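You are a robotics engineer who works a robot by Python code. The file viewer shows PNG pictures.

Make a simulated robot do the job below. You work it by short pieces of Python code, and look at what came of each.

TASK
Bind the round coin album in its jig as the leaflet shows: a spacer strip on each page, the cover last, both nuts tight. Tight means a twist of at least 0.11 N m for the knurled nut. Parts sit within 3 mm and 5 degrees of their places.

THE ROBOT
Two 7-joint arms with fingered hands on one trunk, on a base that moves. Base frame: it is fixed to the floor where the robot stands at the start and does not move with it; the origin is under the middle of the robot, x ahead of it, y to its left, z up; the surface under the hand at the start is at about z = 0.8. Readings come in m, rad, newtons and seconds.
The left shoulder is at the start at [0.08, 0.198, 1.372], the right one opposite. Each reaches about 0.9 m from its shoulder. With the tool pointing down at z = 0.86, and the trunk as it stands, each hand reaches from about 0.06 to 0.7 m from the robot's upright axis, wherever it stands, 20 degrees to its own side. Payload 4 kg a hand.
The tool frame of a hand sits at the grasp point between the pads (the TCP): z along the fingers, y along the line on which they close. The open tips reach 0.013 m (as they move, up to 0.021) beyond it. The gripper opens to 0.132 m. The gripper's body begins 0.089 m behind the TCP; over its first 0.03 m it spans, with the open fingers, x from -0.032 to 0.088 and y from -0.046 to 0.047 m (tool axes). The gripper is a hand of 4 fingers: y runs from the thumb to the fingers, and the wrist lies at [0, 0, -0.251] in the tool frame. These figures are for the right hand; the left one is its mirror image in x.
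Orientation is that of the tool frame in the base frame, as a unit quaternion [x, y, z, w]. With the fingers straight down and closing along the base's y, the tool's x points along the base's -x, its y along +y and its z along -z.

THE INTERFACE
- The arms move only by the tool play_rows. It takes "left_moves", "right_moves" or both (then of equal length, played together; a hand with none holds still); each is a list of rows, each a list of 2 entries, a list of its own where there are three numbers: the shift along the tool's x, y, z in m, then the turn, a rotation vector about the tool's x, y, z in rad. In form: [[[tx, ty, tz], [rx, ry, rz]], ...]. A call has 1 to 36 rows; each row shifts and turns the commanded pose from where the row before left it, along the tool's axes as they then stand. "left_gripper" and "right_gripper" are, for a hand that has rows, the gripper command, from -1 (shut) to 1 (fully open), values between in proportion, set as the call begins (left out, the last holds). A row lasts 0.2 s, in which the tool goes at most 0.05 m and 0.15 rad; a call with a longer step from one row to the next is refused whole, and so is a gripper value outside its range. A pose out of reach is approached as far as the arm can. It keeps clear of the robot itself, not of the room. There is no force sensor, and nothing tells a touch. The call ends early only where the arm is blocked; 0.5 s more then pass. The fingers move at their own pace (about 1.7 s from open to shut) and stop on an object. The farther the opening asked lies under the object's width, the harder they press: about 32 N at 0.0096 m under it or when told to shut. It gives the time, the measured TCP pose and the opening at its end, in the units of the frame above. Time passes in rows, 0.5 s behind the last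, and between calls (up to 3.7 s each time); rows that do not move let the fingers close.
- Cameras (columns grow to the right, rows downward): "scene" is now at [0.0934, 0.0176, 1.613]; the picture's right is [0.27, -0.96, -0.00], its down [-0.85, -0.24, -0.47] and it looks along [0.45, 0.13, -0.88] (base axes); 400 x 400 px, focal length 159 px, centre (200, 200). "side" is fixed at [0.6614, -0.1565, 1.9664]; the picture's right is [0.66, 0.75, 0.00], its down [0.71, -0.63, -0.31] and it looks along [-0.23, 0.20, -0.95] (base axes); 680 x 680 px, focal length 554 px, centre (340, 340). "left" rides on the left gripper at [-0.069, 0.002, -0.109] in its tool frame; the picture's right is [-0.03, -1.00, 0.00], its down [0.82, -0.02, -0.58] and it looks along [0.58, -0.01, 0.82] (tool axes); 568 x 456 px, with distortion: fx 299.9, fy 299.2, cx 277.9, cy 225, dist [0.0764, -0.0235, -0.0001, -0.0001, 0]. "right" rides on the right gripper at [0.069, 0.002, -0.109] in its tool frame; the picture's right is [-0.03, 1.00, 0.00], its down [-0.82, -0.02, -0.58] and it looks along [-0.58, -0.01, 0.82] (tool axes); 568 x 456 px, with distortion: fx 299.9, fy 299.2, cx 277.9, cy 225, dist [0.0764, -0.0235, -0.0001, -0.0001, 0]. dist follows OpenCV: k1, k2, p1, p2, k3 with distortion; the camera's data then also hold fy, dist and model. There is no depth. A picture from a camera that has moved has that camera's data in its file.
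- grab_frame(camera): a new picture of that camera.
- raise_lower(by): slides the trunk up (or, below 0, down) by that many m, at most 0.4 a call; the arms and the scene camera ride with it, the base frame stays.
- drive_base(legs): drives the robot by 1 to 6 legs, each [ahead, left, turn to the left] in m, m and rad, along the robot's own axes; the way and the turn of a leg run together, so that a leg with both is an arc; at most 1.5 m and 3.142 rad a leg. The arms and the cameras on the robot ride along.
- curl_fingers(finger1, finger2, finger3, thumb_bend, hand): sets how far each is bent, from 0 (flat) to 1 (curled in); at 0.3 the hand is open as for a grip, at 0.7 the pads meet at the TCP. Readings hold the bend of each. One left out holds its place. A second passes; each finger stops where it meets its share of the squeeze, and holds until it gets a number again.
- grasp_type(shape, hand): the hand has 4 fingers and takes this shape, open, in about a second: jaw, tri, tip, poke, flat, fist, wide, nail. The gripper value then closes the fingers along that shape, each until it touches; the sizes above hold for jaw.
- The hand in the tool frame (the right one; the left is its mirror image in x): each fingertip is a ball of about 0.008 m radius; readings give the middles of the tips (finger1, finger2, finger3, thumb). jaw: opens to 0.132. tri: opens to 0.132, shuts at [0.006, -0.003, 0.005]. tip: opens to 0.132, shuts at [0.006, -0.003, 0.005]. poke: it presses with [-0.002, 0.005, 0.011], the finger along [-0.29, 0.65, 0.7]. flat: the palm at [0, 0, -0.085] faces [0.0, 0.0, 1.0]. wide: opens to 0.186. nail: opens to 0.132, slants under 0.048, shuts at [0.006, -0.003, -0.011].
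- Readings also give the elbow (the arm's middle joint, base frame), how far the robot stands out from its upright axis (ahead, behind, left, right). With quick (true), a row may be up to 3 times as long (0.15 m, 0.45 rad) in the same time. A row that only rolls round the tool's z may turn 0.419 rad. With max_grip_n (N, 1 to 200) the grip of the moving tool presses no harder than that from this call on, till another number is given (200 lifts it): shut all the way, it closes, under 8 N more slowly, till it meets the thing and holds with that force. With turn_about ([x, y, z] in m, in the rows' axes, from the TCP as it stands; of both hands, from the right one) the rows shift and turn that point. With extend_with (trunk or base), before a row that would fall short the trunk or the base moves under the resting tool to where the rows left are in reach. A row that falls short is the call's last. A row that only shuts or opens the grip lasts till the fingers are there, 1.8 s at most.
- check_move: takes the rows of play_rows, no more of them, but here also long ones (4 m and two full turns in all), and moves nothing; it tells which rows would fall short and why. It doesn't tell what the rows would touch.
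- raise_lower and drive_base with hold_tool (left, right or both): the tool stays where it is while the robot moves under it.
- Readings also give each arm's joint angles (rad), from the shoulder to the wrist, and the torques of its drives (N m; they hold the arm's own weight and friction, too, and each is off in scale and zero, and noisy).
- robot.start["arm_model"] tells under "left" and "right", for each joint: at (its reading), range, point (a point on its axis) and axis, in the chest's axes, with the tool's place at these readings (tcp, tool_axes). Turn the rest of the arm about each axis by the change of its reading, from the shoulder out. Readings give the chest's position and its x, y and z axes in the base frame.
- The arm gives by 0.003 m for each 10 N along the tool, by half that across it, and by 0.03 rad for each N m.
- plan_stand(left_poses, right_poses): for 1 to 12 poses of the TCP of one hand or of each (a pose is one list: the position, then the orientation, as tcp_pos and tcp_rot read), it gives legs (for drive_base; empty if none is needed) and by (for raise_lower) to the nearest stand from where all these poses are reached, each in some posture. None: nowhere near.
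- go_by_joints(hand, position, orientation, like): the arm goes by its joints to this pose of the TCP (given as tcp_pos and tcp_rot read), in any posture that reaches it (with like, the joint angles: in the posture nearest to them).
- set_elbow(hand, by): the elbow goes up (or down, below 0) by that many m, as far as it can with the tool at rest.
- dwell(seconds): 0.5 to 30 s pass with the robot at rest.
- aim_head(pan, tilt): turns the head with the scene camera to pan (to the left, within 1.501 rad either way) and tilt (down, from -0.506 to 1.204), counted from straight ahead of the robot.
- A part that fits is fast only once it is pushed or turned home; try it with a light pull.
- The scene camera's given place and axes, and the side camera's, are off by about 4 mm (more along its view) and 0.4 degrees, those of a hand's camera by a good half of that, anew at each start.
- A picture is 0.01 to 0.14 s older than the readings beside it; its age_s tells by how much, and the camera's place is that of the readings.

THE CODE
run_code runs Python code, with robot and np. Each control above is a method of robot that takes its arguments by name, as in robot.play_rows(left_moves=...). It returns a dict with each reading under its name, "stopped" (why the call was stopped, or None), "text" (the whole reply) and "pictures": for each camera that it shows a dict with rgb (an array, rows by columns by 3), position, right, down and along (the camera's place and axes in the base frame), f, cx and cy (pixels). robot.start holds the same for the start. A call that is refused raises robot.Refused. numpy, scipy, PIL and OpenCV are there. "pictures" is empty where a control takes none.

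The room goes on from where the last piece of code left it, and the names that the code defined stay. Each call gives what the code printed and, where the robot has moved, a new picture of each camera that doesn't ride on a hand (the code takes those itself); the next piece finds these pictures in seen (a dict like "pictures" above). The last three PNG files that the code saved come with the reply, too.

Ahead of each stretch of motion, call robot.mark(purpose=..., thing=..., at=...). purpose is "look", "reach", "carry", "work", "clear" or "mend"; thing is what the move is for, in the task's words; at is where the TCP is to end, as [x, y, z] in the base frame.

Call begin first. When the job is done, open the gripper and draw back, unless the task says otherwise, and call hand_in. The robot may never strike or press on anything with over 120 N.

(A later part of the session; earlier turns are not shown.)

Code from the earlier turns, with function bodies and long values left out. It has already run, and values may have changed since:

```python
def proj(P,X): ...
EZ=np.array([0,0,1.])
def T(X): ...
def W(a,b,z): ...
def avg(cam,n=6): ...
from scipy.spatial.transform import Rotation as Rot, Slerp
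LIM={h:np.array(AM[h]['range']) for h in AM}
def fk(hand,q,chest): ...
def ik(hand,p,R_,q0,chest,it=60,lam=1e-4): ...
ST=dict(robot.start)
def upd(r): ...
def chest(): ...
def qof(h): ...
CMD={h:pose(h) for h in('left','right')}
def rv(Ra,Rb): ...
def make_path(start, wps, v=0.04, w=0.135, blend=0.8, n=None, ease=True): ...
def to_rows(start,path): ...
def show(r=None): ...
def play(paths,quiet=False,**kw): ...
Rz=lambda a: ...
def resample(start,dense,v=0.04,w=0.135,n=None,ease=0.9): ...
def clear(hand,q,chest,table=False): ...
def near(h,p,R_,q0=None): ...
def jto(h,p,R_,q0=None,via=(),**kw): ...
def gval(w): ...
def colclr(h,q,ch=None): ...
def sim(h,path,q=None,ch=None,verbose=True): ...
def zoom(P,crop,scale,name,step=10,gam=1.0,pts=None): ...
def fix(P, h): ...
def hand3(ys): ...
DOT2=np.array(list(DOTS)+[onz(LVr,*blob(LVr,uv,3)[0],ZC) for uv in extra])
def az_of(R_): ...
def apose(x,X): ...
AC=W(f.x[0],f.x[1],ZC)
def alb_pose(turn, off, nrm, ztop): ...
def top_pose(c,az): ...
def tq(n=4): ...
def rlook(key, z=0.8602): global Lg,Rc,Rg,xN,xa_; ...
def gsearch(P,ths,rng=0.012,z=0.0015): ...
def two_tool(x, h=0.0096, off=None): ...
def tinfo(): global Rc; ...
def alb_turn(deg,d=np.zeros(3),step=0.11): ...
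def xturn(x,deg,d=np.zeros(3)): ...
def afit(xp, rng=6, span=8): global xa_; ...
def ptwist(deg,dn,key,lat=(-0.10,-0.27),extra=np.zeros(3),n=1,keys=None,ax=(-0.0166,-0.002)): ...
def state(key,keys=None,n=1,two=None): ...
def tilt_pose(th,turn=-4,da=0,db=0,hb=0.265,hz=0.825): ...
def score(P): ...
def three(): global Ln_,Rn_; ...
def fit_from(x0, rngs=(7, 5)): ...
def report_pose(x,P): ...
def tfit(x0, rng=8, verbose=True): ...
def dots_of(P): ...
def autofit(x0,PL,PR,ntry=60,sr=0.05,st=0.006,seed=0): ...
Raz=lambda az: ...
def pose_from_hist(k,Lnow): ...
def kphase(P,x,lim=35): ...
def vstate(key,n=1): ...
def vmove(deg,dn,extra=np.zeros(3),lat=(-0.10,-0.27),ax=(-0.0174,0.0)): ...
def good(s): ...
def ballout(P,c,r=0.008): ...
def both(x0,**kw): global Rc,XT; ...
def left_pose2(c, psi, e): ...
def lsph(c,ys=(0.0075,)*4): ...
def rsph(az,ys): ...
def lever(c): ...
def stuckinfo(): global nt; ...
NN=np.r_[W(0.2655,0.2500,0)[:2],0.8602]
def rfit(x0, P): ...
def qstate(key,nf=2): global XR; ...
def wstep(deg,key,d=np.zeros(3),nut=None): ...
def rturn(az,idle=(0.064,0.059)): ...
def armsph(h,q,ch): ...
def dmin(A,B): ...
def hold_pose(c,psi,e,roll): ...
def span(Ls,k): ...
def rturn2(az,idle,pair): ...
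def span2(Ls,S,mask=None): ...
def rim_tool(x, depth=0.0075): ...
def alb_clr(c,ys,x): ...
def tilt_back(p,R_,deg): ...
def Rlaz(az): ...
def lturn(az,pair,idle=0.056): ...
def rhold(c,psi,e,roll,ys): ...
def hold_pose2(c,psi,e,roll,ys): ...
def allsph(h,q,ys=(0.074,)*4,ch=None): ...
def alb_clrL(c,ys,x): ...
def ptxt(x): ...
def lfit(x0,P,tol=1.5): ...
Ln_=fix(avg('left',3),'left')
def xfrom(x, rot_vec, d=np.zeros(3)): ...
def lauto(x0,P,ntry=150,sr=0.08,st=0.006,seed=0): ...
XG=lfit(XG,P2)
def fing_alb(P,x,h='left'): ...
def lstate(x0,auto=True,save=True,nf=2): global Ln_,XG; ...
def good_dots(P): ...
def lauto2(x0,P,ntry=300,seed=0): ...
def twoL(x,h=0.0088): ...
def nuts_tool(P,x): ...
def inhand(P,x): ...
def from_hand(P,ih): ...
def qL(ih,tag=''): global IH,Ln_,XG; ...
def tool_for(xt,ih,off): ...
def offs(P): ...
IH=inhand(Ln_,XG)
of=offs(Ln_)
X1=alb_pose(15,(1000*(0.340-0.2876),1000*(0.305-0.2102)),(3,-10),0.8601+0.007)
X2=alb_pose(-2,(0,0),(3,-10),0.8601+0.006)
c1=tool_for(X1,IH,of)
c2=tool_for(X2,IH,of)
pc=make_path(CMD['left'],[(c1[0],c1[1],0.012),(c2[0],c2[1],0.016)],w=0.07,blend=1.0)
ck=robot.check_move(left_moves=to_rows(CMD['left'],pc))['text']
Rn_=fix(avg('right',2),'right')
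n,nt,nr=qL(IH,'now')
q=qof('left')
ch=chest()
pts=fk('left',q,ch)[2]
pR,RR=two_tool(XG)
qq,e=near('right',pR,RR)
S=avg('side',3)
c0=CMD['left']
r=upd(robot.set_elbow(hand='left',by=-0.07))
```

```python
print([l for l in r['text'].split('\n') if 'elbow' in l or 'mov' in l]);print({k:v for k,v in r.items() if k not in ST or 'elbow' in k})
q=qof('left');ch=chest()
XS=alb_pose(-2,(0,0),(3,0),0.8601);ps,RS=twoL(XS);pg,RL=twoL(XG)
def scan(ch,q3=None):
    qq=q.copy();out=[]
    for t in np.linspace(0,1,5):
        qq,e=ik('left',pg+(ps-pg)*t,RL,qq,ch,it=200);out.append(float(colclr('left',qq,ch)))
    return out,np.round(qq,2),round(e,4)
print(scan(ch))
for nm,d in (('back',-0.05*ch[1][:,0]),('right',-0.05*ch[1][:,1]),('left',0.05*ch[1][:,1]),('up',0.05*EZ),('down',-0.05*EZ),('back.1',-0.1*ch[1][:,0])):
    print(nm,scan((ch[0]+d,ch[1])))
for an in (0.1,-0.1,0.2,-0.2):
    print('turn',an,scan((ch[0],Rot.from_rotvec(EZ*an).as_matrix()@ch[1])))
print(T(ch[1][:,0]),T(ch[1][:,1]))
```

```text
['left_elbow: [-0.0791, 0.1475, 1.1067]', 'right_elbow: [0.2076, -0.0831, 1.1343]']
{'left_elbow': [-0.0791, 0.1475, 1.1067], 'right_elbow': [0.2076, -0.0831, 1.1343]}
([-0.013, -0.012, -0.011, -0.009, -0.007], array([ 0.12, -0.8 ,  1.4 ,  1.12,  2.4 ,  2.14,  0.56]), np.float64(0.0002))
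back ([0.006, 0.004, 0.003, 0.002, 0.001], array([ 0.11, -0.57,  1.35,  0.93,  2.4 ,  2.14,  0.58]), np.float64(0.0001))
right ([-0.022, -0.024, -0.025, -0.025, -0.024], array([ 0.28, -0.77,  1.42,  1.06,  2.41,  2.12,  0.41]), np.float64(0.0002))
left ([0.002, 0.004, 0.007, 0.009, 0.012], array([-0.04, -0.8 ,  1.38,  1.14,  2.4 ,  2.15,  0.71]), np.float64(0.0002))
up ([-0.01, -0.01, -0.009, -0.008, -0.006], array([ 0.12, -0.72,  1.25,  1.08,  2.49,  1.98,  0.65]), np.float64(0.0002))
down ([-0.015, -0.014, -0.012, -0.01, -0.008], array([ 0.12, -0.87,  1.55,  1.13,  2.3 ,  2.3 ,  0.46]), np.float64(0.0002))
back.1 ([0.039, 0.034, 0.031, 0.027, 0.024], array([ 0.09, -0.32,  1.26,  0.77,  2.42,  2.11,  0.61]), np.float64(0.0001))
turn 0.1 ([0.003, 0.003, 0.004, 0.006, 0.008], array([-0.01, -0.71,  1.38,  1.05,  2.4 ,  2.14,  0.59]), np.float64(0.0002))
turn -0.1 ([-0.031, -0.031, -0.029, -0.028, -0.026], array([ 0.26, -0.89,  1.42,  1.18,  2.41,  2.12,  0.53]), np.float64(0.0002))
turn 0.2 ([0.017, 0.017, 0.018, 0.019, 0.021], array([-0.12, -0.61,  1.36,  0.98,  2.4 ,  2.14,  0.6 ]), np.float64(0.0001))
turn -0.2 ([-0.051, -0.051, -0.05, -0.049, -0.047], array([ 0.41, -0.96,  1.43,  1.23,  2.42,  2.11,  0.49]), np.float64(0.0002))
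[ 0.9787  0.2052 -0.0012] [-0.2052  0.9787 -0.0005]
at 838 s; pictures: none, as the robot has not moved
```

```python
import linecache,re
ch=chest()
# right hand: two-nut grip at az 184 and the turning stroke
def twoR(x,h=0.0092):
    p,R_=twoL(x,h);return p,R_@Rz(np.pi)
pR,RR=twoR(XG);pa,qq=jto('right',pR+EZ*0.02,RR,q0=[-0.95,0.3,0.9,0.5,0.64,-1.95,0.2]);print(len(pa),az_of(RR));qR2=sim('right',pa)[0];qR2=sim('right',[(pR,RR)],qR2)[0]
pS,RSr=twoR(XS);qR3=sim('right',make_path((pR,RR),[(pS,RSr)]),qR2)[0]
AZ2=np.arange(180,24,-10);RARM=[];RH=[];q_=qR3
for az in AZ2:
    Rt=top_pose(np.zeros(3),az)[1];p=NN-Rt@np.array([-0.018,0,0.0033]);q_,e=ik('right',p,Rt,q_,ch,it=150);RARM.append(armsph('right',q_,ch));Pn,rr=hand3((0.060,0.0135,0.0135,0.060));RH.append((p+Pn@Rt.T,rr));print(az,np.round(q_,2),'%.4f'%e,clear('right',q_,ch)[:2])
RA2=(np.vstack([a[0] for a in RARM]),np.concatenate([a[1] for a in RARM]))
```

```text
19 183.3504887730741
right rows 19 worst (0.075, 'circ', 5, 0) col 0.064 4 ikerr 0.0001 q [-0.95  0.62  0.77  0.06  0.54 -1.75  0.07]
right rows 1 worst (0.108, 'table', 4, 0) col 0.108 0 ikerr 0.0000 q [-0.95  0.64  0.69  0.08  0.52 -1.69  0.04]
right rows 4 worst (0.107, 'table', 4, 1) col 0.086 3 ikerr 0.0001 q [-0.95  0.37  1.    0.07  0.54 -1.75  0.17]
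180 [-1.03  0.27  1.12  0.08  0.55 -1.76  0.21] 0.0000 (0.108, 'table')
170 [-1.03  0.29  1.1   0.05  0.54 -1.75  0.38] 0.0000 (0.108, 'table')
160 [-1.03  0.31  1.08  0.05  0.54 -1.75  0.55] 0.0001 (0.108, 'table')
150 [-1.03  0.34  1.06  0.05  0.54 -1.74  0.72] 0.0001 (0.108, 'table')
140 [-1.03  0.36  1.04  0.05  0.53 -1.74  0.9 ] 0.0001 (0.108, 'table')
130 [-1.02  0.37  1.01  0.05  0.53 -1.74  1.07] 0.0001 (0.108, 'table')
120 [-1.02  0.39  0.99  0.05  0.53 -1.73  1.24] 0.0001 (0.108, 'table')
110 [-1.02  0.41  0.98  0.05  0.53 -1.73  1.4 ] 0.0001 (0.108, 'table')
100 [-1.01  0.42  0.96  0.05  0.53 -1.73  1.57] 0.0001 (0.107, 'table')
90 [-1.01  0.43  0.95  0.05  0.53 -1.73  1.74] 0.0001 (0.107, 'table')
80 [-1.    0.44  0.94  0.05  0.53 -1.72  1.91] 0.0001 (0.107, 'table')
70 [-0.99  0.44  0.94  0.05  0.53 -1.72  2.08] 0.0001 (0.107, 'table')
60 [-0.99  0.44  0.94  0.05  0.53 -1.72  2.25] 0.0001 (0.107, 'table')
50 [-0.98  0.43  0.95  0.05  0.53 -1.73  2.42] 0.0001 (0.107, 'table')
40 [-0.98  0.42  0.96  0.05  0.53 -1.73  2.59] 0.0001 (0.107, 'table')
30 [-0.97  0.41  0.97  0.05  0.53 -1.73  2.76] 0.0001 (0.107, 'table')
at 838 s; pictures: none, as the robot has not moved
```

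```python
def lhand(ys): 
    Pn,rr=hand3(ys);return Pn*[-1,1,1],rr
def hold3(c,psi,e,roll,ys,touch):
    p,R_=left_pose2(np.zeros(3),psi,e);R_=R_@Rz(roll);Pn,rr=lhand(ys);X=Pn@R_.T;low=X[[24*i for i in touch]].mean(0)
    return (c-low,R_),(c-low+X,rr)
def room_clr(Ls,touch):
    X=T(Ls[0]);rr=Ls[1];Y=X-T(AC);r=np.hypot(Y[:,0],Y[:,1])
    d=np.hypot(np.maximum(r-0.060,0),np.maximum(Y[:,2],0))-rr
    dj=np.hypot(np.maximum(np.abs(Y[:,:2]).max(1)-0.08,0),np.maximum(X[:,2]-0.843,0))-rr
    m=np.ones(len(X),bool)
    for i in touch: m[24*i:24*i+5]=False
    return min(np.minimum(d,dj)[m].min(),(X[:,2]-rr-0.806).min())
out=[];seeds=[np.array([-0.53,-0.68,-0.2,2.46,2.27,1.16,0.52]),np.array([-1.14,-0.4,-0.23,2.12,1.38,1.94,1.03]),np.array([-0.3,-0.6,0.6,1.8,1.9,2.0,0.5])]
for psi in (170,185,200,215,230):
  for e in (30,40,50,60):
    for roll,ys,touch in ((0,(0.008,)*4,(1,2)),(180,(0.008,)*4,(0,3))):
      for th,rad in ((240,0.045),(270,0.045),(300,0.045),(270,0.033)):
        c=AC+rad*W(np.cos(np.radians(th)),np.sin(np.radians(th)),0)+EZ*0.0078
        lp,Ls=hold3(c,np.radians(psi),np.radians(e),np.radians(roll),ys,touch)
        if room_clr(Ls,touch)<0.002: continue
        ok=np.array([dmin(Ls,s) for s in RH])
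        if (ok>0.006).sum()<7: continue
        best=None
        for s in seeds:
            q0=s.copy();q0[6]=np.clip(q0[6]+(-1.57 if roll==0 else 1.57),-2.9,2.9)
            q_,er=ik('left',*lp,q0,ch,it=120)
            if er>1e-3: continue
            A=armsph('left',q_,ch);m=min(colclr('left',q_,ch),dmin(A,RA2),dmin(Ls,RA2),min(dmin(A,s_) for s_ in RH[::3]))
            if best is None or m>best[0]: best=(m,q_)
        if best and best[0]>0.015: out.append((int((ok>0.006).sum()),round(best[0],3),psi,e,roll,th,rad,np.round(best[1],2).tolist(),np.round(1000*ok).astype(int).tolist()))
for o in sorted(out,key=lambda o:(-o[0],-o[1]))[:25]: print(o)
```

```text
(15, np.float64(0.07), 230, 30, 180, 270, 0.045, [-0.97, -0.29, -0.18, 2.12, 1.4, 2.04, 2.42], [1, 8, 12, 16, 22, 28, 35, 42, 49, 49, 43, 36, 30, 24, 19, 14])
(15, np.float64(0.067), 230, 30, 180, 300, 0.045, [-0.88, -0.26, -0.17, 2.09, 1.46, 1.94, 2.42], [5, 8, 12, 18, 25, 32, 39, 46, 48, 42, 35, 28, 22, 15, 10, 7])
(15, np.float64(0.064), 230, 30, 0, 270, 0.045, [-0.97, -0.3, -0.17, 2.12, 1.4, 2.04, -0.72], [1, 8, 12, 16, 22, 28, 35, 42, 49, 49, 43, 36, 30, 24, 19, 14])
(15, np.float64(0.061), 230, 30, 0, 300, 0.045, [-0.88, -0.26, -0.17, 2.09, 1.46, 1.94, -0.72], [5, 8, 12, 18, 25, 32, 39, 46, 48, 42, 35, 28, 22, 15, 10, 7])
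(14, np.float64(0.031), 230, 40, 0, 270, 0.045, [-0.84, -0.31, -0.14, 2.21, 1.6, 2.01, -0.86], [1, 3, 6, 11, 17, 23, 30, 37, 44, 44, 38, 32, 26, 20, 14, 9])
(14, np.float64(0.031), 230, 40, 180, 270, 0.045, [-0.84, -0.31, -0.14, 2.21, 1.6, 2.01, 2.29], [1, 3, 6, 11, 17, 23, 30, 37, 44, 44, 38, 32, 26, 20, 14, 9])
(13, np.float64(0.075), 215, 30, 180, 270, 0.045, [-0.94, -0.76, 0.37, 1.92, 1.61, 1.62, 2.58], [-8, 2, 4, 7, 12, 19, 25, 32, 40, 46, 42, 36, 29, 22, 16, 10])
(13, np.float64(0.072), 230, 30, 180, 240, 0.045, [-1.03, -0.7, 0.47, 1.79, 1.41, 2.06, 2.52], [-13, -3, 3, 6, 11, 17, 24, 31, 38, 44, 43, 38, 32, 25, 19, 14])
(13, np.float64(0.06), 230, 30, 0, 240, 0.045, [-1.03, -0.35, -0.18, 2.16, 1.37, 2.1, -0.71], [-13, -3, 3, 6, 11, 17, 24, 31, 38, 44, 43, 38, 32, 25, 19, 14])
(13, np.float64(0.054), 215, 30, 0, 270, 0.045, [-0.94, -0.45, -0.2, 2.23, 1.61, 1.65, -0.62], [-8, 2, 4, 7, 12, 19, 25, 32, 40, 46, 42, 36, 29, 22, 16, 10])
(12, np.float64(0.029), 230, 40, 0, 300, 0.045, [-0.76, -0.27, -0.13, 2.17, 1.65, 1.94, -0.88], [1, 4, 9, 16, 23, 30, 37, 43, 43, 36, 30, 23, 16, 10, 5, 2])
(12, np.float64(0.029), 230, 40, 180, 300, 0.045, [-0.76, -0.27, -0.13, 2.17, 1.65, 1.94, 2.26], [1, 4, 9, 16, 23, 30, 37, 43, 43, 36, 30, 23, 16, 10, 5, 2])
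(11, np.float64(0.084), 215, 30, 180, 240, 0.045, [-1.02, -0.51, -0.21, 2.27, 1.57, 1.72, 2.56], [-19, -12, -1, 1, 5, 10, 16, 23, 30, 37, 43, 37, 31, 25, 19, 13])
(11, np.float64(0.069), 230, 30, 180, 270, 0.033, [-0.93, -0.32, -0.18, 2.14, 1.44, 1.98, 2.44], [-6, -3, 0, 5, 10, 17, 23, 31, 38, 37, 31, 24, 18, 13, 7, 3])
(11, np.float64(0.067), 215, 30, 180, 300, 0.045, [-0.83, -0.41, -0.19, 2.21, 1.67, 1.54, 2.49], [-4, -1, 5, 12, 19, 26, 33, 39, 44, 38, 31, 24, 17, 11, 5, 1])
(11, np.float64(0.053), 230, 30, 0, 270, 0.033, [-0.93, -0.32, -0.18, 2.13, 1.44, 1.98, -0.7], [-6, -3, 0, 5, 10, 17, 23, 31, 38, 37, 31, 24, 18, 13, 7, 3])
(11, np.float64(0.052), 215, 30, 0, 240, 0.045, [-1.02, -0.51, -0.21, 2.27, 1.57, 1.72, -0.58], [-19, -12, -1, 1, 5, 10, 16, 23, 30, 37, 43, 37, 31, 25, 19, 13])
(11, np.float64(0.05), 215, 30, 0, 300, 0.045, [-0.83, -0.42, -0.19, 2.21, 1.67, 1.54, -0.65], [-4, -1, 5, 12, 19, 26, 33, 39, 44, 38, 31, 24, 17, 11, 5, 1])
(11, np.float64(0.042), 200, 40, 180, 270, 0.045, [-0.59, -0.87, 0.36, 2.09, 2.16, 1.14, 2.2], [-16, -10, -5, 1, 7, 14, 20, 27, 33, 39, 34, 28, 21, 14, 7, 1])
(11, np.float64(0.034), 230, 40, 180, 240, 0.045, [-0.88, -0.38, -0.14, 2.26, 1.58, 2.04, 2.32], [-17, -7, -1, 1, 6, 12, 18, 26, 33, 40, 38, 33, 27, 21, 15, 10])
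(11, np.float64(0.033), 215, 40, 0, 270, 0.045, [-0.78, -0.45, -0.16, 2.31, 1.84, 1.63, -0.85], [-8, -3, -1, 4, 10, 17, 24, 31, 37, 43, 37, 31, 24, 17, 11, 5])
(11, np.float64(0.033), 215, 40, 180, 270, 0.045, [-0.78, -0.45, -0.16, 2.31, 1.84, 1.63, 2.3], [-8, -3, -1, 4, 10, 17, 24, 31, 37, 43, 37, 31, 24, 17, 11, 5])
(11, np.float64(0.033), 230, 40, 0, 240, 0.045, [-0.88, -0.38, -0.14, 2.26, 1.58, 2.04, -0.83], [-17, -7, -1, 1, 6, 12, 18, 26, 33, 40, 38, 33, 27, 21, 15, 10])
(11, np.float64(0.032), 200, 40, 0, 270, 0.045, [-0.59, -0.57, -0.18, 2.39, 2.17, 1.19, -0.99], [-16, -10, -5, 1, 7, 14, 20, 27, 33, 37, 34, 28, 21, 14, 7, 1])
(11, np.float64(0.027), 215, 40, 0, 300, 0.045, [-0.68, -0.4, -0.15, 2.28, 1.9, 1.57, -0.9], [-5, 1, 7, 13, 20, 27, 33, 39, 39, 33, 26, 20, 12, 6, 0, -4])
at 838 s; pictures: none, as the robot has not moved
```

```python
cH=AC+0.044*W(np.cos(np.radians(285)),np.sin(np.radians(285)),0)+EZ*0.0078
LH,LHs=hold3(cH,np.radians(230),np.radians(30),0.0,(0.008,)*4,(1,2));print(T(LH[0]),[round(dmin(LHs,s),3) for s in RH],room_clr(LHs,(1,2)))
LP=(LH[0]-LH[1][:,2]*0.05+EZ*0.012,LH[1]);print('pre',T(LP[0]))
c0=CMD['left'];cU=(c0[0]+W(0.012,0.0,0.035),c0[1]);qU,_=ik('left',*cU,qof('left'),ch);print(np.round(qU,2),colclr('left',qU))
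def jpath(h,qs_,c_a,c_b):
    f0=fk(h,qs_[0],ch);f1=fk(h,qs_[-1],ch);dp0=c_a[0]-f0[0];dr0=rv(f0[1],c_a[1]);dp1=c_b[0]-f1[0];dr1=rv(f1[1],c_b[1]);out=[]
    from scipy.interpolate import CubicSpline
    cs=CubicSpline(np.linspace(0,1,len(qs_)),np.array(qs_),bc_type='natural')
    for s in np.linspace(0,1,61)[1:]:
        f=fk(h,cs(s),ch);out.append((f[0]+dp0*(1-s)+dp1*s,f[1]@Rot.from_rotvec(dr0*(1-s)+dr1*s).as_matrix()))
    return out
def simq(h,path,q):
    out=[]
    for c in path: q,e=ik(h,*c,q,ch);out.append(q)
    return out
for seed in ([-0.92,-0.28,-0.17,2.1,1.43,2.0,-0.72],[-0.95,-0.7,0.5,1.8,1.45,1.95,-0.6],[-0.95,-0.95,0.9,1.5,1.45,1.95,-0.5]):
    qP,e=ik('left',*LP,np.array(seed),ch,it=150);pa=resample(cU,jpath('left',[qU,qP],cU,LP));qs_=simq('left',pa,qU)
    print(np.round(qP,2),len(pa),'end',np.round(qs_[-1],2));print('  col',[float(colclr('left',q_)) for q_ in qs_]);print('  tcp',[np.round(T(c[0]),2).tolist() for c in pa[::2]])
    print('  right now',[round(float(dmin(allsph('left',q_,(0.015,)*4),allsph('right',qof('right'),(0.063,)*4))),3) for q_ in qs_])
```

```text
[0.3018 0.171  0.8748] [np.float64(0.006), np.float64(0.008), np.float64(0.012), np.float64(0.017), np.float64(0.023), np.float64(0.029), np.float64(0.036), np.float64(0.043), np.float64(0.05), np.float64(0.046), np.float64(0.039), np.float64(0.033), np.float64(0.026), np.float64(0.02), np.float64(0.015), np.float64(0.01)] 0.0051820224719100905
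pre [0.2739 0.1379 0.9118]
[ 0.21 -0.66  1.5   0.95  2.35  2.28  0.39] -0.013
[-1.12 -0.29 -0.12  2.18  1.18  2.36 -0.96] 21 end [-1.12 -1.13  1.41  1.14  1.42  2.07 -0.47]
  col [-0.012, -0.008, -0.002, 0.005, 0.012, 0.02, 0.028, 0.037, 0.046, 0.055, 0.065, 0.064, 0.063, 0.063, 0.064, 0.067, 0.071, 0.077, 0.085, 0.091, 0.093]
  tcp [[0.32, 0.28, 0.9], [0.32, 0.26, 0.88], [0.31, 0.25, 0.87], [0.31, 0.23, 0.85], [0.3, 0.21, 0.85], [0.3, 0.2, 0.84], [0.29, 0.18, 0.85], [0.29, 0.17, 0.86], [0.28, 0.16, 0.88], [0.28, 0.14, 0.9], [0.27, 0.14, 0.91]]
  right now [0.126, 0.116, 0.1, 0.08, 0.06, 0.041, 0.021, 0.001, -0.016, -0.03, -0.035, -0.039, -0.034, -0.022, -0.011, -0.008, -0.002, 0.008, 0.015, 0.016, 0.017]
[-1.12 -0.68  0.61  1.75  1.26  2.28 -0.82] 21 end [-1.12 -1.13  1.41  1.14  1.42  2.07 -0.47]
  col [-0.012, -0.008, -0.002, 0.005, 0.013, 0.022, 0.03, 0.039, 0.049, 0.059, 0.065, 0.063, 0.062, 0.063, 0.064, 0.067, 0.072, 0.078, 0.086, 0.091, 0.093]
  tcp [[0.32, 0.28, 0.9], [0.31, 0.26, 0.89], [0.31, 0.24, 0.88], [0.3, 0.22, 0.87], [0.3, 0.21, 0.86], [0.29, 0.2, 0.86], [0.29, 0.18, 0.87], [0.28, 0.17, 0.87], [0.28, 0.16, 0.89], [0.28, 0.14, 0.9], [0.27, 0.14, 0.91]]
  right now [0.126, 0.116, 0.1, 0.079, 0.059, 0.039, 0.016, -0.006, -0.025, -0.039, -0.044, -0.038, -0.031, -0.016, -0.01, -0.007, -0.001, 0.01, 0.015, 0.016, 0.017]
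[-1.12 -0.91  1.02  1.46  1.34  2.18 -0.66] 21 end [-1.12 -1.13  1.41  1.14  1.42  2.07 -0.47]
  col [-0.012, -0.008, -0.002, 0.006, 0.014, 0.023, 0.032, 0.042, 0.051, 0.061, 0.064, 0.062, 0.062, 0.063, 0.065, 0.068, 0.073, 0.079, 0.086, 0.091, 0.093]
  tcp [[0.32, 0.28, 0.9], [0.31, 0.26, 0.89], [0.3, 0.24, 0.88], [0.3, 0.22, 0.87], [0.29, 0.21, 0.87], [0.28, 0.2, 0.87], [0.28, 0.18, 0.87], [0.28, 0.17, 0.88], [0.28, 0.16, 0.89], [0.27, 0.14, 0.91], [0.27, 0.14, 0.91]]
  right now [0.126, 0.116, 0.099, 0.077, 0.057, 0.036, 0.013, -0.009, -0.029, -0.042, -0.045, -0.037, -0.028, -0.012, -0.008, -0.005, 0.002, 0.011, 0.015, 0.016, 0.017]
at 838 s; pictures: none, as the robot has not moved
```

```python
def ikq3(h,c,q0,q3):
    qq=np.array(q0,float);qq[2]=q3;old=LIM[h].copy();LIM[h][2]=[q3-0.021,q3+0.021]
    try: qq,e=ik(h,*c,qq,ch,it=200)
    finally: LIM[h][:]=old
    return qq,e
# right arm postures as the robot really took them at the nut: q=[-0.96 .22 .91 .48 .64 -1.95]
RAs=[]
for az in (175,100,30):
    Rt=top_pose(np.zeros(3),az)[1];p=NN-Rt@np.array([-0.018,0,0.0033])
    for q3 in (0.6,0.9,1.1):
        q_,e=ikq3('right',(p,Rt),[-0.96,0.25,0.9,0.48,0.64,-1.95,0.3+np.radians(175-az)],q3)
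        if e<1e-3: RAs.append(armsph('right',q_,ch))
RA3=(np.vstack([a[0] for a in RAs]),np.concatenate([a[1] for a in RAs]));print(len(RAs))
for q3 in (-0.3,0.0,0.3,0.6,0.9,1.2,1.4):
    o=[]
    for c in (LH,LP):
        q_,e=ikq3('left',c,[-1,-0.5,q3,1.9,1.4,2.0,-0.7],q3);o.append((np.round(q_,2).tolist(),round(e,4),float(colclr('left',q_)),round(float(dmin(allsph('left',q_,(0.008,)*4),RA3)),3),round(float(fk('left',q_,ch)[2][3][2]),3)))
    print(q3,o)
```

```text
7
-0.3 [([-0.92, -0.21, -0.3, 2.16, 1.43, 1.99, -0.72], np.float64(0.0), 0.07, 0.002, 1.012), ([-1.12, -0.19, -0.3, 2.27, 1.18, 2.36, -0.96], np.float64(0.0001), 0.076, -0.042, 1.01)]
0.0 [([-0.92, -0.37, -0.0, 2.01, 1.44, 1.99, -0.71], np.float64(0.0), 0.077, 0.002, 1.014), ([-1.12, -0.35, -0.0, 2.12, 1.19, 2.35, -0.95], np.float64(0.0), 0.086, -0.042, 1.012)]
0.3 [([-0.92, -0.52, 0.3, 1.84, 1.45, 1.97, -0.67], np.float64(0.0), 0.087, 0.002, 1.023), ([-1.12, -0.51, 0.3, 1.95, 1.21, 2.33, -0.9], np.float64(0.0), 0.099, -0.042, 1.022)]
0.6 [([-0.92, -0.68, 0.6, 1.64, 1.47, 1.93, -0.61], np.float64(0.0001), 0.087, 0.002, 1.04), ([-1.12, -0.67, 0.6, 1.76, 1.26, 2.28, -0.82], np.float64(0.0), 0.099, -0.042, 1.039)]
0.9 [([-0.92, -0.84, 0.9, 1.43, 1.5, 1.87, -0.51], np.float64(0.0), 0.085, 0.002, 1.063), ([-1.12, -0.84, 0.9, 1.55, 1.31, 2.21, -0.71], np.float64(0.0), 0.098, -0.042, 1.063)]
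1.2 [([-0.92, -1.0, 1.2, 1.19, 1.52, 1.81, -0.4], np.float64(0.0), 0.082, 0.002, 1.092), ([-1.12, -1.02, 1.2, 1.32, 1.38, 2.13, -0.57], np.float64(0.0001), 0.096, -0.042, 1.093)]
1.4 [([-0.92, -1.1, 1.4, 1.01, 1.54, 1.76, -0.31], np.float64(0.0), 0.078, 0.002, 1.114), ([-1.12, -1.13, 1.4, 1.16, 1.42, 2.07, -0.47], np.float64(0.0), 0.093, -0.042, 1.116)]
at 838 s; pictures: none, as the robot has not moved
```

```python
for a in RAs: print(np.round(T(a[0][[0,6,7]]),3).tolist())
out=[]
for psi in (195,205,215,225,235,245):
  for e in (14,18,22,26):
      for th,rad in ((270,0.045),(290,0.045),(305,0.045),(290,0.038)):
        c=AC+rad*W(np.cos(np.radians(th)),np.sin(np.radians(th)),0)+EZ*0.0078
        lp,Ls=hold3(c,np.radians(psi),np.radians(e),0.0,(0.008,)*4,(1,2))
        rc=room_clr(Ls,(1,2))
        if rc<0.001: continue
        ok=np.array([dmin(Ls,s) for s in RH])
        if (ok>0.005).sum()<11: continue
        q_,er=ikq3('left',lp,[-1,-0.5,0.3,1.9,1.4,2.0,-0.7],0.3)
        if er>1e-3: continue
        A=allsph('left',q_,(0.008,)*4);pre=(A[0][:105]+lp[1][:,2]*-0.03+EZ*0.008,A[1][:105])
        out.append((round(float(dmin(A,RA3)),3),round(float(dmin(pre,RA3)),3),float(colclr('left',q_)),clear('left',q_,ch,True)[:2],psi,e,th,rad,round(float(rc),3),np.round(q_,2).tolist(),np.round(1000*ok).astype(int).tolist()))
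for o in sorted(out,key=lambda o:-o[0])[:30]: print(o)
```

```text
[[0.146, -0.038, 1.11], [0.248, 0.252, 1.115], [0.095, -0.186, 1.182]]
[[0.147, -0.037, 1.144], [0.248, 0.251, 1.115], [0.091, -0.196, 1.178]]
[[0.149, -0.032, 1.182], [0.248, 0.252, 1.115], [0.092, -0.194, 1.179]]
[[0.156, -0.02, 1.13], [0.262, 0.268, 1.115], [0.1, -0.172, 1.187]]
[[0.158, -0.015, 1.175], [0.262, 0.268, 1.115], [0.099, -0.176, 1.186]]
[[0.164, -0.025, 1.129], [0.281, 0.259, 1.115], [0.103, -0.174, 1.187]]
[[0.166, -0.02, 1.172], [0.281, 0.259, 1.115], [0.101, -0.178, 1.185]]
(0.072, 0.064, 0.101, (0.044, 'table'), 215, 14, 305, 0.045, 0.002, [-0.99, -0.65, 0.3, 1.71, 1.3, 1.61, -0.31], [1, 2, 5, 11, 18, 25, 32, 39, 46, 43, 36, 29, 22, 16, 11, 7])
(0.069, 0.088, 0.112, (0.044, 'table'), 205, 14, 290, 0.045, 0.002, [-0.99, -0.78, 0.3, 1.77, 1.33, 1.38, -0.19], [-9, -1, 0, 5, 11, 18, 25, 33, 39, 45, 40, 33, 26, 20, 13, 8])
(0.069, 0.066, 0.108, (0.044, 'table'), 215, 14, 290, 0.045, 0.002, [-1.06, -0.66, 0.3, 1.71, 1.27, 1.7, -0.33], [0, 7, 9, 13, 18, 25, 32, 39, 46, 50, 44, 37, 30, 24, 17, 12])
(0.069, 0.069, 0.108, (0.044, 'table'), 215, 14, 290, 0.038, 0.002, [-1.04, -0.68, 0.3, 1.72, 1.28, 1.67, -0.31], [-7, 1, 2, 6, 11, 18, 25, 32, 39, 44, 38, 31, 24, 18, 12, 7])
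(0.068, 0.092, 0.123, (0.044, 'table'), 205, 14, 270, 0.045, 0.002, [-1.1, -0.8, 0.3, 1.78, 1.3, 1.52, -0.21], [-13, -2, 5, 7, 10, 16, 22, 29, 37, 44, 48, 42, 35, 28, 22, 15])
(0.067, 0.085, 0.114, (0.044, 'table'), 195, 14, 270, 0.045, 0.002, [-0.91, -0.91, 0.3, 1.82, 1.31, 1.08, -0.02], [-18, -11, -3, -2, 2, 8, 16, 23, 30, 37, 43, 38, 31, 24, 18, 11])
(0.067, 0.072, 0.116, (0.044, 'table'), 215, 14, 270, 0.045, 0.002, [-1.14, -0.68, 0.3, 1.72, 1.24, 1.8, -0.35], [-6, 5, 11, 15, 19, 24, 31, 38, 45, 52, 50, 43, 37, 30, 24, 18])
(0.065, 0.084, 0.103, (0.044, 'table'), 205, 14, 305, 0.045, 0.002, [-0.9, -0.77, 0.3, 1.77, 1.35, 1.28, -0.17], [-8, -6, -1, 5, 12, 19, 26, 33, 37, 39, 32, 25, 19, 12, 6, 1])
(0.063, 0.081, 0.12, (0.045, 'table'), 205, 18, 270, 0.045, 0.003, [-1.05, -0.82, 0.3, 1.84, 1.4, 1.45, -0.27], [-14, -3, 3, 5, 9, 15, 21, 29, 36, 43, 46, 40, 33, 26, 19, 13])
(0.063, 0.075, 0.108, (0.045, 'table'), 205, 18, 290, 0.045, 0.003, [-0.94, -0.79, 0.3, 1.83, 1.44, 1.33, -0.27], [-9, -3, -1, 5, 11, 18, 26, 33, 40, 44, 38, 31, 24, 18, 12, 7])
(0.063, 0.052, 0.106, (0.045, 'table'), 215, 18, 290, 0.038, 0.003, [-1.0, -0.69, 0.3, 1.79, 1.37, 1.63, -0.37], [-7, -2, 0, 4, 10, 17, 24, 32, 39, 42, 36, 29, 22, 16, 10, 4])
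(0.063, 0.054, 0.104, (0.044, 'table'), 225, 14, 270, 0.045, 0.002, [-1.13, -0.56, 0.3, 1.65, 1.15, 2.04, -0.47], [2, 12, 17, 21, 26, 32, 39, 46, 53, 56, 50, 44, 37, 31, 25, 20])
(0.063, 0.051, 0.098, (0.044, 'table'), 225, 14, 290, 0.038, 0.002, [-1.05, -0.55, 0.3, 1.65, 1.2, 1.93, -0.44], [1, 7, 10, 15, 20, 26, 33, 40, 48, 46, 39, 33, 26, 20, 15, 10])
(0.062, 0.054, 0.114, (0.045, 'table'), 215, 18, 270, 0.045, 0.003, [-1.1, -0.7, 0.3, 1.79, 1.33, 1.75, -0.39], [-6, 5, 9, 13, 17, 22, 29, 36, 43, 51, 48, 42, 35, 28, 22, 16])
(0.062, 0.049, 0.093, (0.044, 'table'), 225, 14, 305, 0.045, 0.002, [-1.01, -0.53, 0.3, 1.63, 1.22, 1.87, -0.43], [9, 11, 14, 19, 25, 32, 40, 47, 53, 46, 40, 33, 26, 20, 14, 11])
(0.061, 0.05, 0.097, (0.044, 'table'), 225, 14, 290, 0.045, 0.002, [-1.06, -0.53, 0.3, 1.63, 1.19, 1.95, -0.45], [7, 14, 17, 21, 27, 33, 40, 47, 55, 52, 46, 39, 32, 26, 21, 16])
(0.06, 0.049, 0.106, (0.045, 'table'), 215, 18, 290, 0.045, 0.003, [-1.02, -0.67, 0.3, 1.78, 1.36, 1.65, -0.38], [0, 5, 7, 11, 17, 24, 31, 39, 46, 48, 42, 35, 28, 21, 15, 10])
(0.06, 0.047, 0.099, (0.045, 'table'), 215, 18, 305, 0.045, 0.003, [-0.95, -0.66, 0.3, 1.77, 1.39, 1.57, -0.37], [-1, 0, 5, 11, 18, 25, 33, 39, 46, 41, 34, 27, 20, 14, 9, 5])
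(0.059, 0.08, 0.109, (0.045, 'table'), 195, 18, 270, 0.045, 0.003, [-0.85, -0.92, 0.3, 1.88, 1.45, 1.0, -0.12], [-17, -12, -6, -3, 2, 9, 16, 23, 30, 37, 42, 36, 29, 22, 16, 10])
(0.058, 0.074, 0.099, (0.045, 'table'), 205, 18, 305, 0.045, 0.003, [-0.85, -0.78, 0.3, 1.83, 1.47, 1.23, -0.26], [-9, -6, -1, 6, 12, 19, 26, 33, 37, 37, 31, 24, 17, 11, 5, -1])
(0.057, 0.066, 0.115, (0.045, 'table'), 205, 22, 270, 0.045, 0.004, [-0.99, -0.83, 0.3, 1.91, 1.51, 1.39, -0.34], [-15, -3, 1, 3, 8, 14, 21, 28, 35, 42, 44, 38, 31, 24, 17, 11])
(0.057, 0.061, 0.104, (0.045, 'table'), 205, 22, 290, 0.045, 0.004, [-0.89, -0.8, 0.3, 1.89, 1.56, 1.28, -0.36], [-10, -5, -1, 5, 12, 19, 26, 33, 40, 43, 36, 29, 23, 16, 10, 5])
(0.053, 0.077, 0.094, (0.045, 'table'), 195, 18, 290, 0.045, 0.003, [-0.72, -0.89, 0.3, 1.87, 1.5, 0.86, -0.14], [-18, -11, -6, -1, 5, 12, 19, 26, 32, 36, 35, 28, 21, 14, 8, 2])
(0.052, 0.075, 0.102, (0.045, 'table'), 195, 22, 270, 0.045, 0.004, [-0.78, -0.93, 0.3, 1.94, 1.61, 0.93, -0.25], [-17, -12, -7, -4, 2, 9, 16, 23, 30, 37, 41, 34, 27, 21, 14, 8])
(0.052, 0.059, 0.095, (0.045, 'table'), 205, 22, 305, 0.045, 0.004, [-0.8, -0.78, 0.3, 1.89, 1.59, 1.19, -0.37], [-10, -5, 0, 6, 13, 20, 27, 32, 37, 36, 29, 22, 15, 9, 2, -3])
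(0.052, 0.053, 0.11, (0.045, 'table'), 205, 26, 270, 0.045, 0.004, [-0.92, -0.83, 0.3, 1.96, 1.63, 1.34, -0.43], [-15, -4, -1, 2, 7, 14, 21, 28, 35, 42, 42, 35, 29, 22, 15, 9])
(0.052, 0.047, 0.085, (0.044, 'table'), 235, 14, 270, 0.045, 0.002, [-1.09, -0.43, 0.3, 1.56, 1.05, 2.25, -0.6], [10, 18, 21, 26, 32, 38, 46, 53, 59, 57, 51, 44, 37, 31, 25, 21])
(0.052, 0.046, 0.081, (0.044, 'table'), 235, 14, 290, 0.038, 0.002, [-1.02, -0.43, 0.3, 1.56, 1.1, 2.15, -0.55], [8, 13, 17, 22, 28, 35, 42, 49, 52, 46, 40, 33, 27, 21, 16, 13])
(0.051, 0.046, 0.079, (0.044, 'table'), 235, 14, 290, 0.045, 0.002, [-1.03, -0.41, 0.3, 1.54, 1.09, 2.17, -0.56], [15, 19, 24, 29, 35, 42, 49, 56, 59, 53, 46, 39, 33, 27, 23, 19])
(0.051, 0.046, 0.076, (0.044, 'table'), 235, 14, 305, 0.045, 0.002, [-0.99, -0.4, 0.3, 1.53, 1.12, 2.1, -0.54], [15, 18, 22, 28, 34, 41, 48, 55, 54, 48, 41, 34, 28, 23, 18, 14])
at 838 s; pictures: none, as the robot has not moved
```

```python
YL=(0.012,)*4
cH=AC+0.044*W(np.cos(np.radians(290)),np.sin(np.radians(290)),0)+EZ*0.0078
LH,LHs=hold3(cH,np.radians(218),np.radians(19),0.0,YL,(1,2));print(T(LH[0]),[int(1000*dmin(LHs,s)) for s in RH],room_clr(LHs,(1,2)))
LP=(LH[0]-LH[1][:,2]*0.022+EZ*0.012,LH[1]);print('pre',T(LP[0]))
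def wrist_path(ca,cb,bow=np.zeros(3),zmin=None,N=50):
    wa=ca[0]-ca[1][:,2]*0.251;wb=cb[0]-cb[1][:,2]*0.251;r_=rv(ca[1],cb[1]);out=[]
    for s in np.linspace(0,1,N+1)[1:]:
        R_=ca[1]@Rot.from_rotvec(r_*s).as_matrix();out.append((wa+(wb-wa)*s+bow*4*s*(1-s)+R_[:,2]*0.251,R_))
    return out
RNOW=allsph('right',qof('right'),(0.063,)*4)
for bow in (W(0,0,0.05),W(0.02,0,0.06),W(0.04,0,0.06),W(0.03,-0.02,0.06)):
    pa=resample(cU,wrist_path(cU,LP,bow));qs_=simq('left',pa,qU)
    print(T(bow),len(pa),'end',np.round(qs_[-1],2));print('  col',[float(colclr('left',q_)) for q_ in qs_]);print('  tcp',[np.round(T(c[0]),3).tolist() for c in pa[::2]])
    print('  right now',[round(float(dmin(allsph('left',q_,(0.022,)*4),RNOW)),3) for q_ in qs_],'album',min(alb_clrL(c,(0.022,)*4,XG) for c in pa),'vs RA3',dmin(allsph('left',qs_[-1],YL),RA3))
```

```text
[0.3033 0.1693 0.8753] [0, 4, 7, 11, 17, 24, 31, 38, 45, 45, 39, 32, 25, 19, 13, 8] 0.0031806614098334896
pre [0.2869 0.1565 0.8945]
[0.   0.   0.05] 22 end [-1.14 -1.02  0.98  1.38  1.32  1.83 -0.35]
  col [-0.013, -0.013, -0.012, -0.01, -0.006, -0.001, 0.005, 0.012, 0.02, 0.023, 0.028, 0.036, 0.046, 0.059, 0.072, 0.084, 0.096, 0.106, 0.114, 0.119, 0.121, 0.122]
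  tcp [[0.313, 0.283, 0.903], [0.285, 0.292, 0.905], [0.261, 0.304, 0.909], [0.245, 0.314, 0.915], [0.239, 0.319, 0.922], [0.239, 0.316, 0.928], [0.246, 0.305, 0.932], [0.256, 0.283, 0.933], [0.268, 0.25, 0.927], [0.279, 0.207, 0.915], [0.286, 0.163, 0.897]]
  right now [0.127, 0.125, 0.119, 0.11, 0.103, 0.091, 0.08, 0.07, 0.062, 0.055, 0.051, 0.049, 0.051, 0.055, 0.063, 0.073, 0.077, 0.071, 0.066, 0.052, 0.046, 0.045] album 23.1 vs RA3 0.03338489869801116
[0.02 0.   0.06] 22 end [-1.14 -1.05  1.03  1.34  1.32  1.82 -0.33]
  col [-0.013, -0.013, -0.011, -0.008, -0.004, 0.001, 0.007, 0.014, 0.021, 0.029, 0.03, 0.034, 0.041, 0.05, 0.062, 0.074, 0.086, 0.098, 0.108, 0.116, 0.12, 0.121]
  tcp [[0.314, 0.283, 0.903], [0.292, 0.292, 0.908], [0.273, 0.304, 0.915], [0.262, 0.314, 0.923], [0.258, 0.319, 0.931], [0.259, 0.316, 0.938], [0.265, 0.305, 0.942], [0.273, 0.283, 0.941], [0.281, 0.25, 0.934], [0.286, 0.207, 0.918], [0.287, 0.163, 0.898]]
  right now [0.127, 0.124, 0.118, 0.109, 0.1, 0.09, 0.077, 0.065, 0.055, 0.046, 0.039, 0.035, 0.034, 0.038, 0.046, 0.057, 0.068, 0.064, 0.06, 0.049, 0.045, 0.045] album 23.1 vs RA3 0.03339307481658217
[0.04 0.   0.06] 22 end [-1.13 -1.08  1.08  1.29  1.33  1.82 -0.31]
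  col [-0.013, -0.012, -0.009, -0.006, -0.002, 0.003, 0.009, 0.015, 0.022, 0.03, 0.036, 0.036, 0.039, 0.045, 0.054, 0.065, 0.077, 0.09, 0.102, 0.112, 0.118, 0.119]
  tcp [[0.315, 0.283, 0.903], [0.299, 0.292, 0.908], [0.286, 0.304, 0.915], [0.279, 0.314, 0.923], [0.277, 0.319, 0.931], [0.279, 0.316, 0.938], [0.284, 0.305, 0.942], [0.29, 0.283, 0.941], [0.294, 0.25, 0.934], [0.293, 0.207, 0.918], [0.288, 0.163, 0.898]]
  right now [0.127, 0.123, 0.116, 0.106, 0.096, 0.087, 0.074, 0.061, 0.048, 0.037, 0.028, 0.022, 0.02, 0.023, 0.031, 0.044, 0.058, 0.057, 0.055, 0.046, 0.045, 0.045] album 23.1 vs RA3 0.03340345556436748
[ 0.03 -0.02  0.06] 22 end [-1.13 -1.08  1.08  1.29  1.33  1.82 -0.31]
  col [-0.013, -0.011, -0.008, -0.003, 0.003, 0.009, 0.016, 0.024, 0.033, 0.038, 0.038, 0.041, 0.046, 0.054, 0.063, 0.073, 0.084, 0.095, 0.105, 0.113, 0.118, 0.119]
  tcp [[0.314, 0.282, 0.903], [0.296, 0.285, 0.908], [0.28, 0.291, 0.915], [0.27, 0.297, 0.923], [0.267, 0.299, 0.931], [0.269, 0.296, 0.938], [0.275, 0.286, 0.942], [0.282, 0.266, 0.941], [0.287, 0.237, 0.934], [0.29, 0.2, 0.918], [0.288, 0.162, 0.898]]
  right now [0.126, 0.121, 0.112, 0.099, 0.088, 0.074, 0.06, 0.046, 0.034, 0.024, 0.017, 0.014, 0.015, 0.022, 0.033, 0.048, 0.055, 0.053, 0.053, 0.046, 0.045, 0.045] album 23.1 vs RA3 0.033392875358047316
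at 838 s; pictures: none, as the robot has not moved
```

```python
def wrist_bez(ca,cb,d1,d2,N=60,pw=1.0):
    wa=ca[0]-ca[1][:,2]*0.251;wb=cb[0]-cb[1][:,2]*0.251;r_=rv(ca[1],cb[1]);out=[];B=[wa,wa+(wb-wa)/3+d1,wa+2*(wb-wa)/3+d2,wb]
    for s in np.linspace(0,1,N+1)[1:]:
        R_=ca[1]@Rot.from_rotvec(r_*s**pw).as_matrix();w_=(1-s)**3*B[0]+3*s*(1-s)**2*B[1]+3*s*s*(1-s)*B[2]+s**3*B[3];out.append((w_+R_[:,2]*0.251,R_))
    return out
cU=(c0[0]+W(0.018,0.003,0.016),c0[1])
for d1,d2 in ((W(0.07,0.10,0.09),W(-0.02,0,0.07)),(W(0.09,0.12,0.1),W(-0.03,0,0.07)),(W(0.08,0.08,0.1),W(-0.03,-0.02,0.07))):
    dense=[(c0[0]+(cU[0]-c0[0])*s,c0[1]) for s in np.linspace(0,1,6)[1:]]+wrist_bez(cU,LP,d1,d2)
    pa=resample(c0,dense);qs_=simq('left',pa,qof('left'))
    print(len(pa),'end',np.round(qs_[-1],2),'q3max',max(q_[2] for q_ in qs_));print('  col',[float(colclr('left',q_)) for q_ in qs_]);print('  tcp',[np.round(T(c[0]),3).tolist() for c in pa[::2]])
    print('  right now',[round(float(dmin(allsph('left',q_,(0.022,)*4),RNOW)),3) for q_ in qs_],'album',[float(alb_clrL(c,(0.022,)*4,XG)) for c in pa[:5]],min(clear('left',q_,ch) for q_ in qs_))
LPs=allsph('left',qs_[-1],YL)
pR,RR=twoR(XG);hovR=(pR+EZ*0.016,RR)
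for via in (W(0.38,0.14,0.95),W(0.36,0.15,0.95),W(0.39,0.17,0.94)):
    Rm=top_pose(np.zeros(3),255)[1];paR=make_path(CMD['right'],[(via,Rm),(W(0.32,0.27,0.905),top_pose(np.zeros(3),198)[1]),hovR],blend=1.5);qr=simq('right',paR,qof('right'))
    print(len(paR),np.round(qr[-1],2),[round(float(dmin(allsph('right',q_,(0.04,)*4),LPs)),3) for q_ in qr],min(clear('right',q_,ch) for q_ in qr))
qq=ik('right',pS,RSr,qr[-1],ch)[0];print('at seat',dmin(allsph('right',qq,(0.023,)*4),LPs))
```

```text
23 end [-1.14 -1.01  0.96  1.39  1.32  1.83 -0.35] q3max 1.5771946346179846
  col [-0.014, -0.01, -0.012, -0.013, -0.014, -0.014, -0.013, -0.011, -0.007, -0.002, 0.006, 0.015, 0.021, 0.03, 0.044, 0.062, 0.08, 0.096, 0.109, 0.118, 0.122, 0.122, 0.122]
  tcp [[0.311, 0.283, 0.873], [0.314, 0.305, 0.889], [0.297, 0.335, 0.899], [0.282, 0.355, 0.909], [0.27, 0.364, 0.918], [0.263, 0.36, 0.926], [0.26, 0.344, 0.932], [0.261, 0.317, 0.934], [0.266, 0.278, 0.93], [0.273, 0.231, 0.92], [0.283, 0.178, 0.903], [0.287, 0.157, 0.895]]
  right now [0.13, 0.129, 0.129, 0.128, 0.126, 0.123, 0.118, 0.111, 0.103, 0.09, 0.078, 0.069, 0.062, 0.059, 0.06, 0.067, 0.077, 0.083, 0.075, 0.068, 0.052, 0.047, 0.045] album [6.7, 15.5, 13.8, 17.4, 28.2] (0.071, 'table', 4)
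23 end [-1.14 -1.    0.95  1.4   1.32  1.84 -0.36] q3max 1.5828586728820953
  col [-0.014, -0.01, -0.011, -0.012, -0.014, -0.014, -0.014, -0.012, -0.01, -0.005, 0.002, 0.011, 0.019, 0.027, 0.042, 0.06, 0.08, 0.098, 0.111, 0.119, 0.123, 0.123, 0.123]
  tcp [[0.311, 0.283, 0.873], [0.316, 0.308, 0.891], [0.303, 0.342, 0.902], [0.289, 0.364, 0.913], [0.277, 0.372, 0.922], [0.267, 0.368, 0.93], [0.262, 0.351, 0.935], [0.261, 0.321, 0.936], [0.264, 0.281, 0.931], [0.271, 0.231, 0.921], [0.282, 0.179, 0.903], [0.287, 0.157, 0.895]]
  right now [0.13, 0.129, 0.131, 0.13, 0.129, 0.126, 0.123, 0.116, 0.108, 0.097, 0.085, 0.073, 0.065, 0.061, 0.062, 0.068, 0.079, 0.085, 0.077, 0.069, 0.053, 0.047, 0.045] album [6.7, 15.7, 15.3, 21.0, 33.0] (0.071, 'table', 4)
23 end [-1.14 -1.01  0.96  1.39  1.32  1.83 -0.35] q3max 1.5966004020715823
  col [-0.014, -0.01, -0.011, -0.012, -0.012, -0.01, -0.008, -0.005, -0.0, 0.006, 0.015, 0.024, 0.027, 0.037, 0.052, 0.07, 0.086, 0.101, 0.112, 0.119, 0.122, 0.122, 0.122]
  tcp [[0.311, 0.283, 0.873], [0.315, 0.302, 0.891], [0.299, 0.327, 0.902], [0.284, 0.344, 0.913], [0.272, 0.35, 0.922], [0.263, 0.345, 0.93], [0.259, 0.33, 0.935], [0.259, 0.303, 0.936], [0.263, 0.267, 0.931], [0.271, 0.223, 0.921], [0.282, 0.176, 0.903], [0.287, 0.157, 0.895]]
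  right now [0.13, 0.129, 0.127, 0.124, 0.12, 0.117, 0.109, 0.101, 0.09, 0.076, 0.065, 0.056, 0.051, 0.05, 0.055, 0.064, 0.077, 0.078, 0.072, 0.066, 0.052, 0.047, 0.045] album [6.7, 16.0, 15.3, 19.0, 26.4] (0.071, 'table', 4)
22 [-0.95  0.62  0.76  0.06  0.53 -1.73  0.06] [0.039, 0.041, 0.035, 0.026, 0.017, 0.011, 0.014, 0.02, 0.024, 0.022, 0.021, 0.02, 0.024, 0.036, 0.041, 0.039, 0.035, 0.033, 0.035, 0.038, 0.04, 0.04] (0.074, 'circ', 5)
22 [-0.95  0.62  0.76  0.06  0.54 -1.73  0.06] [0.039, 0.04, 0.033, 0.022, 0.011, 0.004, 0.007, 0.012, 0.012, 0.013, 0.014, 0.015, 0.022, 0.038, 0.037, 0.037, 0.034, 0.033, 0.035, 0.038, 0.04, 0.04] (0.074, 'circ', 5)
22 [-0.95  0.62  0.76  0.05  0.53 -1.73  0.06] [0.039, 0.04, 0.033, 0.021, 0.01, 0.008, 0.013, 0.021, 0.024, 0.026, 0.028, 0.034, 0.039, 0.051, 0.05, 0.045, 0.039, 0.035, 0.036, 0.039, 0.04, 0.04] (0.075, 'circ', 5)
at seat 0.012288864376843256
at 838 s; pictures: none, as the robot has not moved
```

```python
LP=(LH[0]+W(-0.018,-0.026,0.012),LH[1]);print(T(LP[0]))
cU=(c0[0]+W(0.022,0.003,0.014),c0[1])
RA_=(W(0.395,0.07,0.965),top_pose(np.zeros(3),290)[1])
for d1,d2 in ((W(0.13,0.0,0.10),W(-0.02,0,0.07)),(W(0.16,0.0,0.10),W(-0.02,0,0.07)),(W(0.16,0.04,0.09),W(0.0,0,0.07))):
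    dense=[(c0[0]+(cU[0]-c0[0])*s,c0[1]) for s in np.linspace(0,1,6)[1:]]+wrist_bez(cU,LP,d1,d2,pw=1.0)
    paL=resample(c0,dense);qs_=simq('left',paL,qof('left'))
    pr1=resample(CMD['right'],make_path(CMD['right'],[RA_],blend=0,n=20),n=12);pr1=pr1+[pr1[-1]]*(len(paL)-12);qr=simq('right',pr1,qof('right'))
    print(len(paL),'end',np.round(qs_[-1],2),'q3max',max(q_[2] for q_ in qs_));print('  col',[float(colclr('left',q_)) for q_ in qs_]);print('  tcp',[np.round(T(c[0]),3).tolist() for c in paL[::2]])
    print('  right',[round(float(dmin(allsph('left',a,(0.022,)*4),allsph('right',b,(0.063,)*4))),3) for a,b in zip(qs_,qr)],'album',[float(alb_clrL(c,(0.022,)*4,XG)) for c in paL[:5]],min(clear('left',q_,ch) for q_ in qs_),min(clear('right',q_,ch) for q_ in qr))
LPs=allsph('left',qs_[-1],YL);print('vs RA3',dmin(LPs,RA3))
for via in (W(0.385,0.19,0.94),):
    paR=make_path(RA_,[(via,top_pose(np.zeros(3),245)[1]),(W(0.325,0.275,0.905),top_pose(np.zeros(3),198)[1]),hovR],blend=1.5);qr2=simq('right',paR,qr[-1])
    print(len(paR),np.round(qr2[-1],2),[round(float(dmin(allsph('right',q_,(0.04,)*4),LPs)),3) for q_ in qr2],min(clear('right',q_,ch) for q_ in qr2))
qq=ik('right',pS,RSr,qr2[-1],ch)[0];print('at seat',dmin(allsph('right',qq,(0.023,)*4),LPs))
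```

```text
[0.2853 0.1433 0.8873]
23 end [-1.19 -1.01  1.04  1.27  1.31  1.88 -0.33] q3max 1.5993799618500406
  col [-0.013, -0.008, -0.005, -0.003, -0.0, 0.003, 0.007, 0.012, 0.018, 0.025, 0.033, 0.039, 0.038, 0.043, 0.053, 0.066, 0.081, 0.095, 0.107, 0.114, 0.117, 0.117, 0.116]
  tcp [[0.312, 0.283, 0.872], [0.326, 0.29, 0.888], [0.32, 0.3, 0.899], [0.31, 0.309, 0.909], [0.299, 0.315, 0.918], [0.288, 0.314, 0.926], [0.28, 0.305, 0.93], [0.275, 0.285, 0.93], [0.273, 0.256, 0.926], [0.275, 0.215, 0.914], [0.282, 0.166, 0.897], [0.285, 0.143, 0.887]]
  right [0.128, 0.123, 0.113, 0.101, 0.088, 0.077, 0.061, 0.049, 0.043, 0.044, 0.049, 0.059, 0.072, 0.083, 0.083, 0.085, 0.088, 0.084, 0.079, 0.068, 0.051, 0.046, 0.046] album [6.4, 16.3, 17.7, 17.9, 19.7] (0.064, 'table', 4) (0.074, 'circ', 5)
23 end [-1.19 -1.02  1.05  1.26  1.31  1.88 -0.32] q3max 1.596272664541952
  col [-0.013, -0.007, -0.003, -0.001, 0.002, 0.004, 0.008, 0.013, 0.018, 0.025, 0.033, 0.042, 0.04, 0.042, 0.05, 0.063, 0.078, 0.093, 0.105, 0.113, 0.117, 0.116, 0.116]
  tcp [[0.312, 0.283, 0.872], [0.331, 0.29, 0.888], [0.33, 0.3, 0.899], [0.323, 0.309, 0.909], [0.312, 0.315, 0.918], [0.301, 0.314, 0.926], [0.29, 0.305, 0.93], [0.282, 0.285, 0.93], [0.277, 0.256, 0.926], [0.277, 0.215, 0.914], [0.282, 0.166, 0.897], [0.285, 0.143, 0.887]]
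  right [0.128, 0.123, 0.111, 0.1, 0.086, 0.074, 0.058, 0.044, 0.036, 0.034, 0.039, 0.049, 0.063, 0.077, 0.078, 0.081, 0.084, 0.082, 0.078, 0.067, 0.051, 0.046, 0.046] album [6.4, 16.1, 16.6, 19.9, 21.0] (0.064, 'table', 4) (0.074, 'circ', 5)
23 end [-1.19 -1.03  1.08  1.24  1.31  1.88 -0.31] q3max 1.567020509983165
  col [-0.013, -0.007, -0.004, -0.001, 0.0, 0.001, 0.003, 0.007, 0.011, 0.017, 0.024, 0.033, 0.04, 0.039, 0.045, 0.057, 0.071, 0.087, 0.1, 0.109, 0.114, 0.115, 0.115]
  tcp [[0.312, 0.283, 0.872], [0.331, 0.295, 0.887], [0.331, 0.313, 0.896], [0.326, 0.326, 0.905], [0.317, 0.332, 0.914], [0.307, 0.33, 0.922], [0.298, 0.318, 0.927], [0.291, 0.295, 0.928], [0.286, 0.261, 0.924], [0.283, 0.217, 0.914], [0.284, 0.166, 0.897], [0.285, 0.143, 0.887]]
  right [0.128, 0.124, 0.115, 0.107, 0.096, 0.085, 0.074, 0.06, 0.049, 0.044, 0.044, 0.05, 0.06, 0.075, 0.077, 0.077, 0.079, 0.078, 0.074, 0.065, 0.05, 0.046, 0.046] album [6.4, 15.5, 13.8, 16.8, 17.9] (0.064, 'table', 4) (0.074, 'circ', 5)
vs RA3 0.03669058951806105
19 [-0.95  0.62  0.76  0.05  0.53 -1.73  0.06] [0.061, 0.059, 0.055, 0.051, 0.05, 0.045, 0.042, 0.047, 0.052, 0.061, 0.072, 0.067, 0.061, 0.056, 0.052, 0.052, 0.054, 0.054, 0.054] (0.091, 'circ', 27)
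at seat 0.024674580451904085
at 838 s; pictures: none, as the robot has not moved
```

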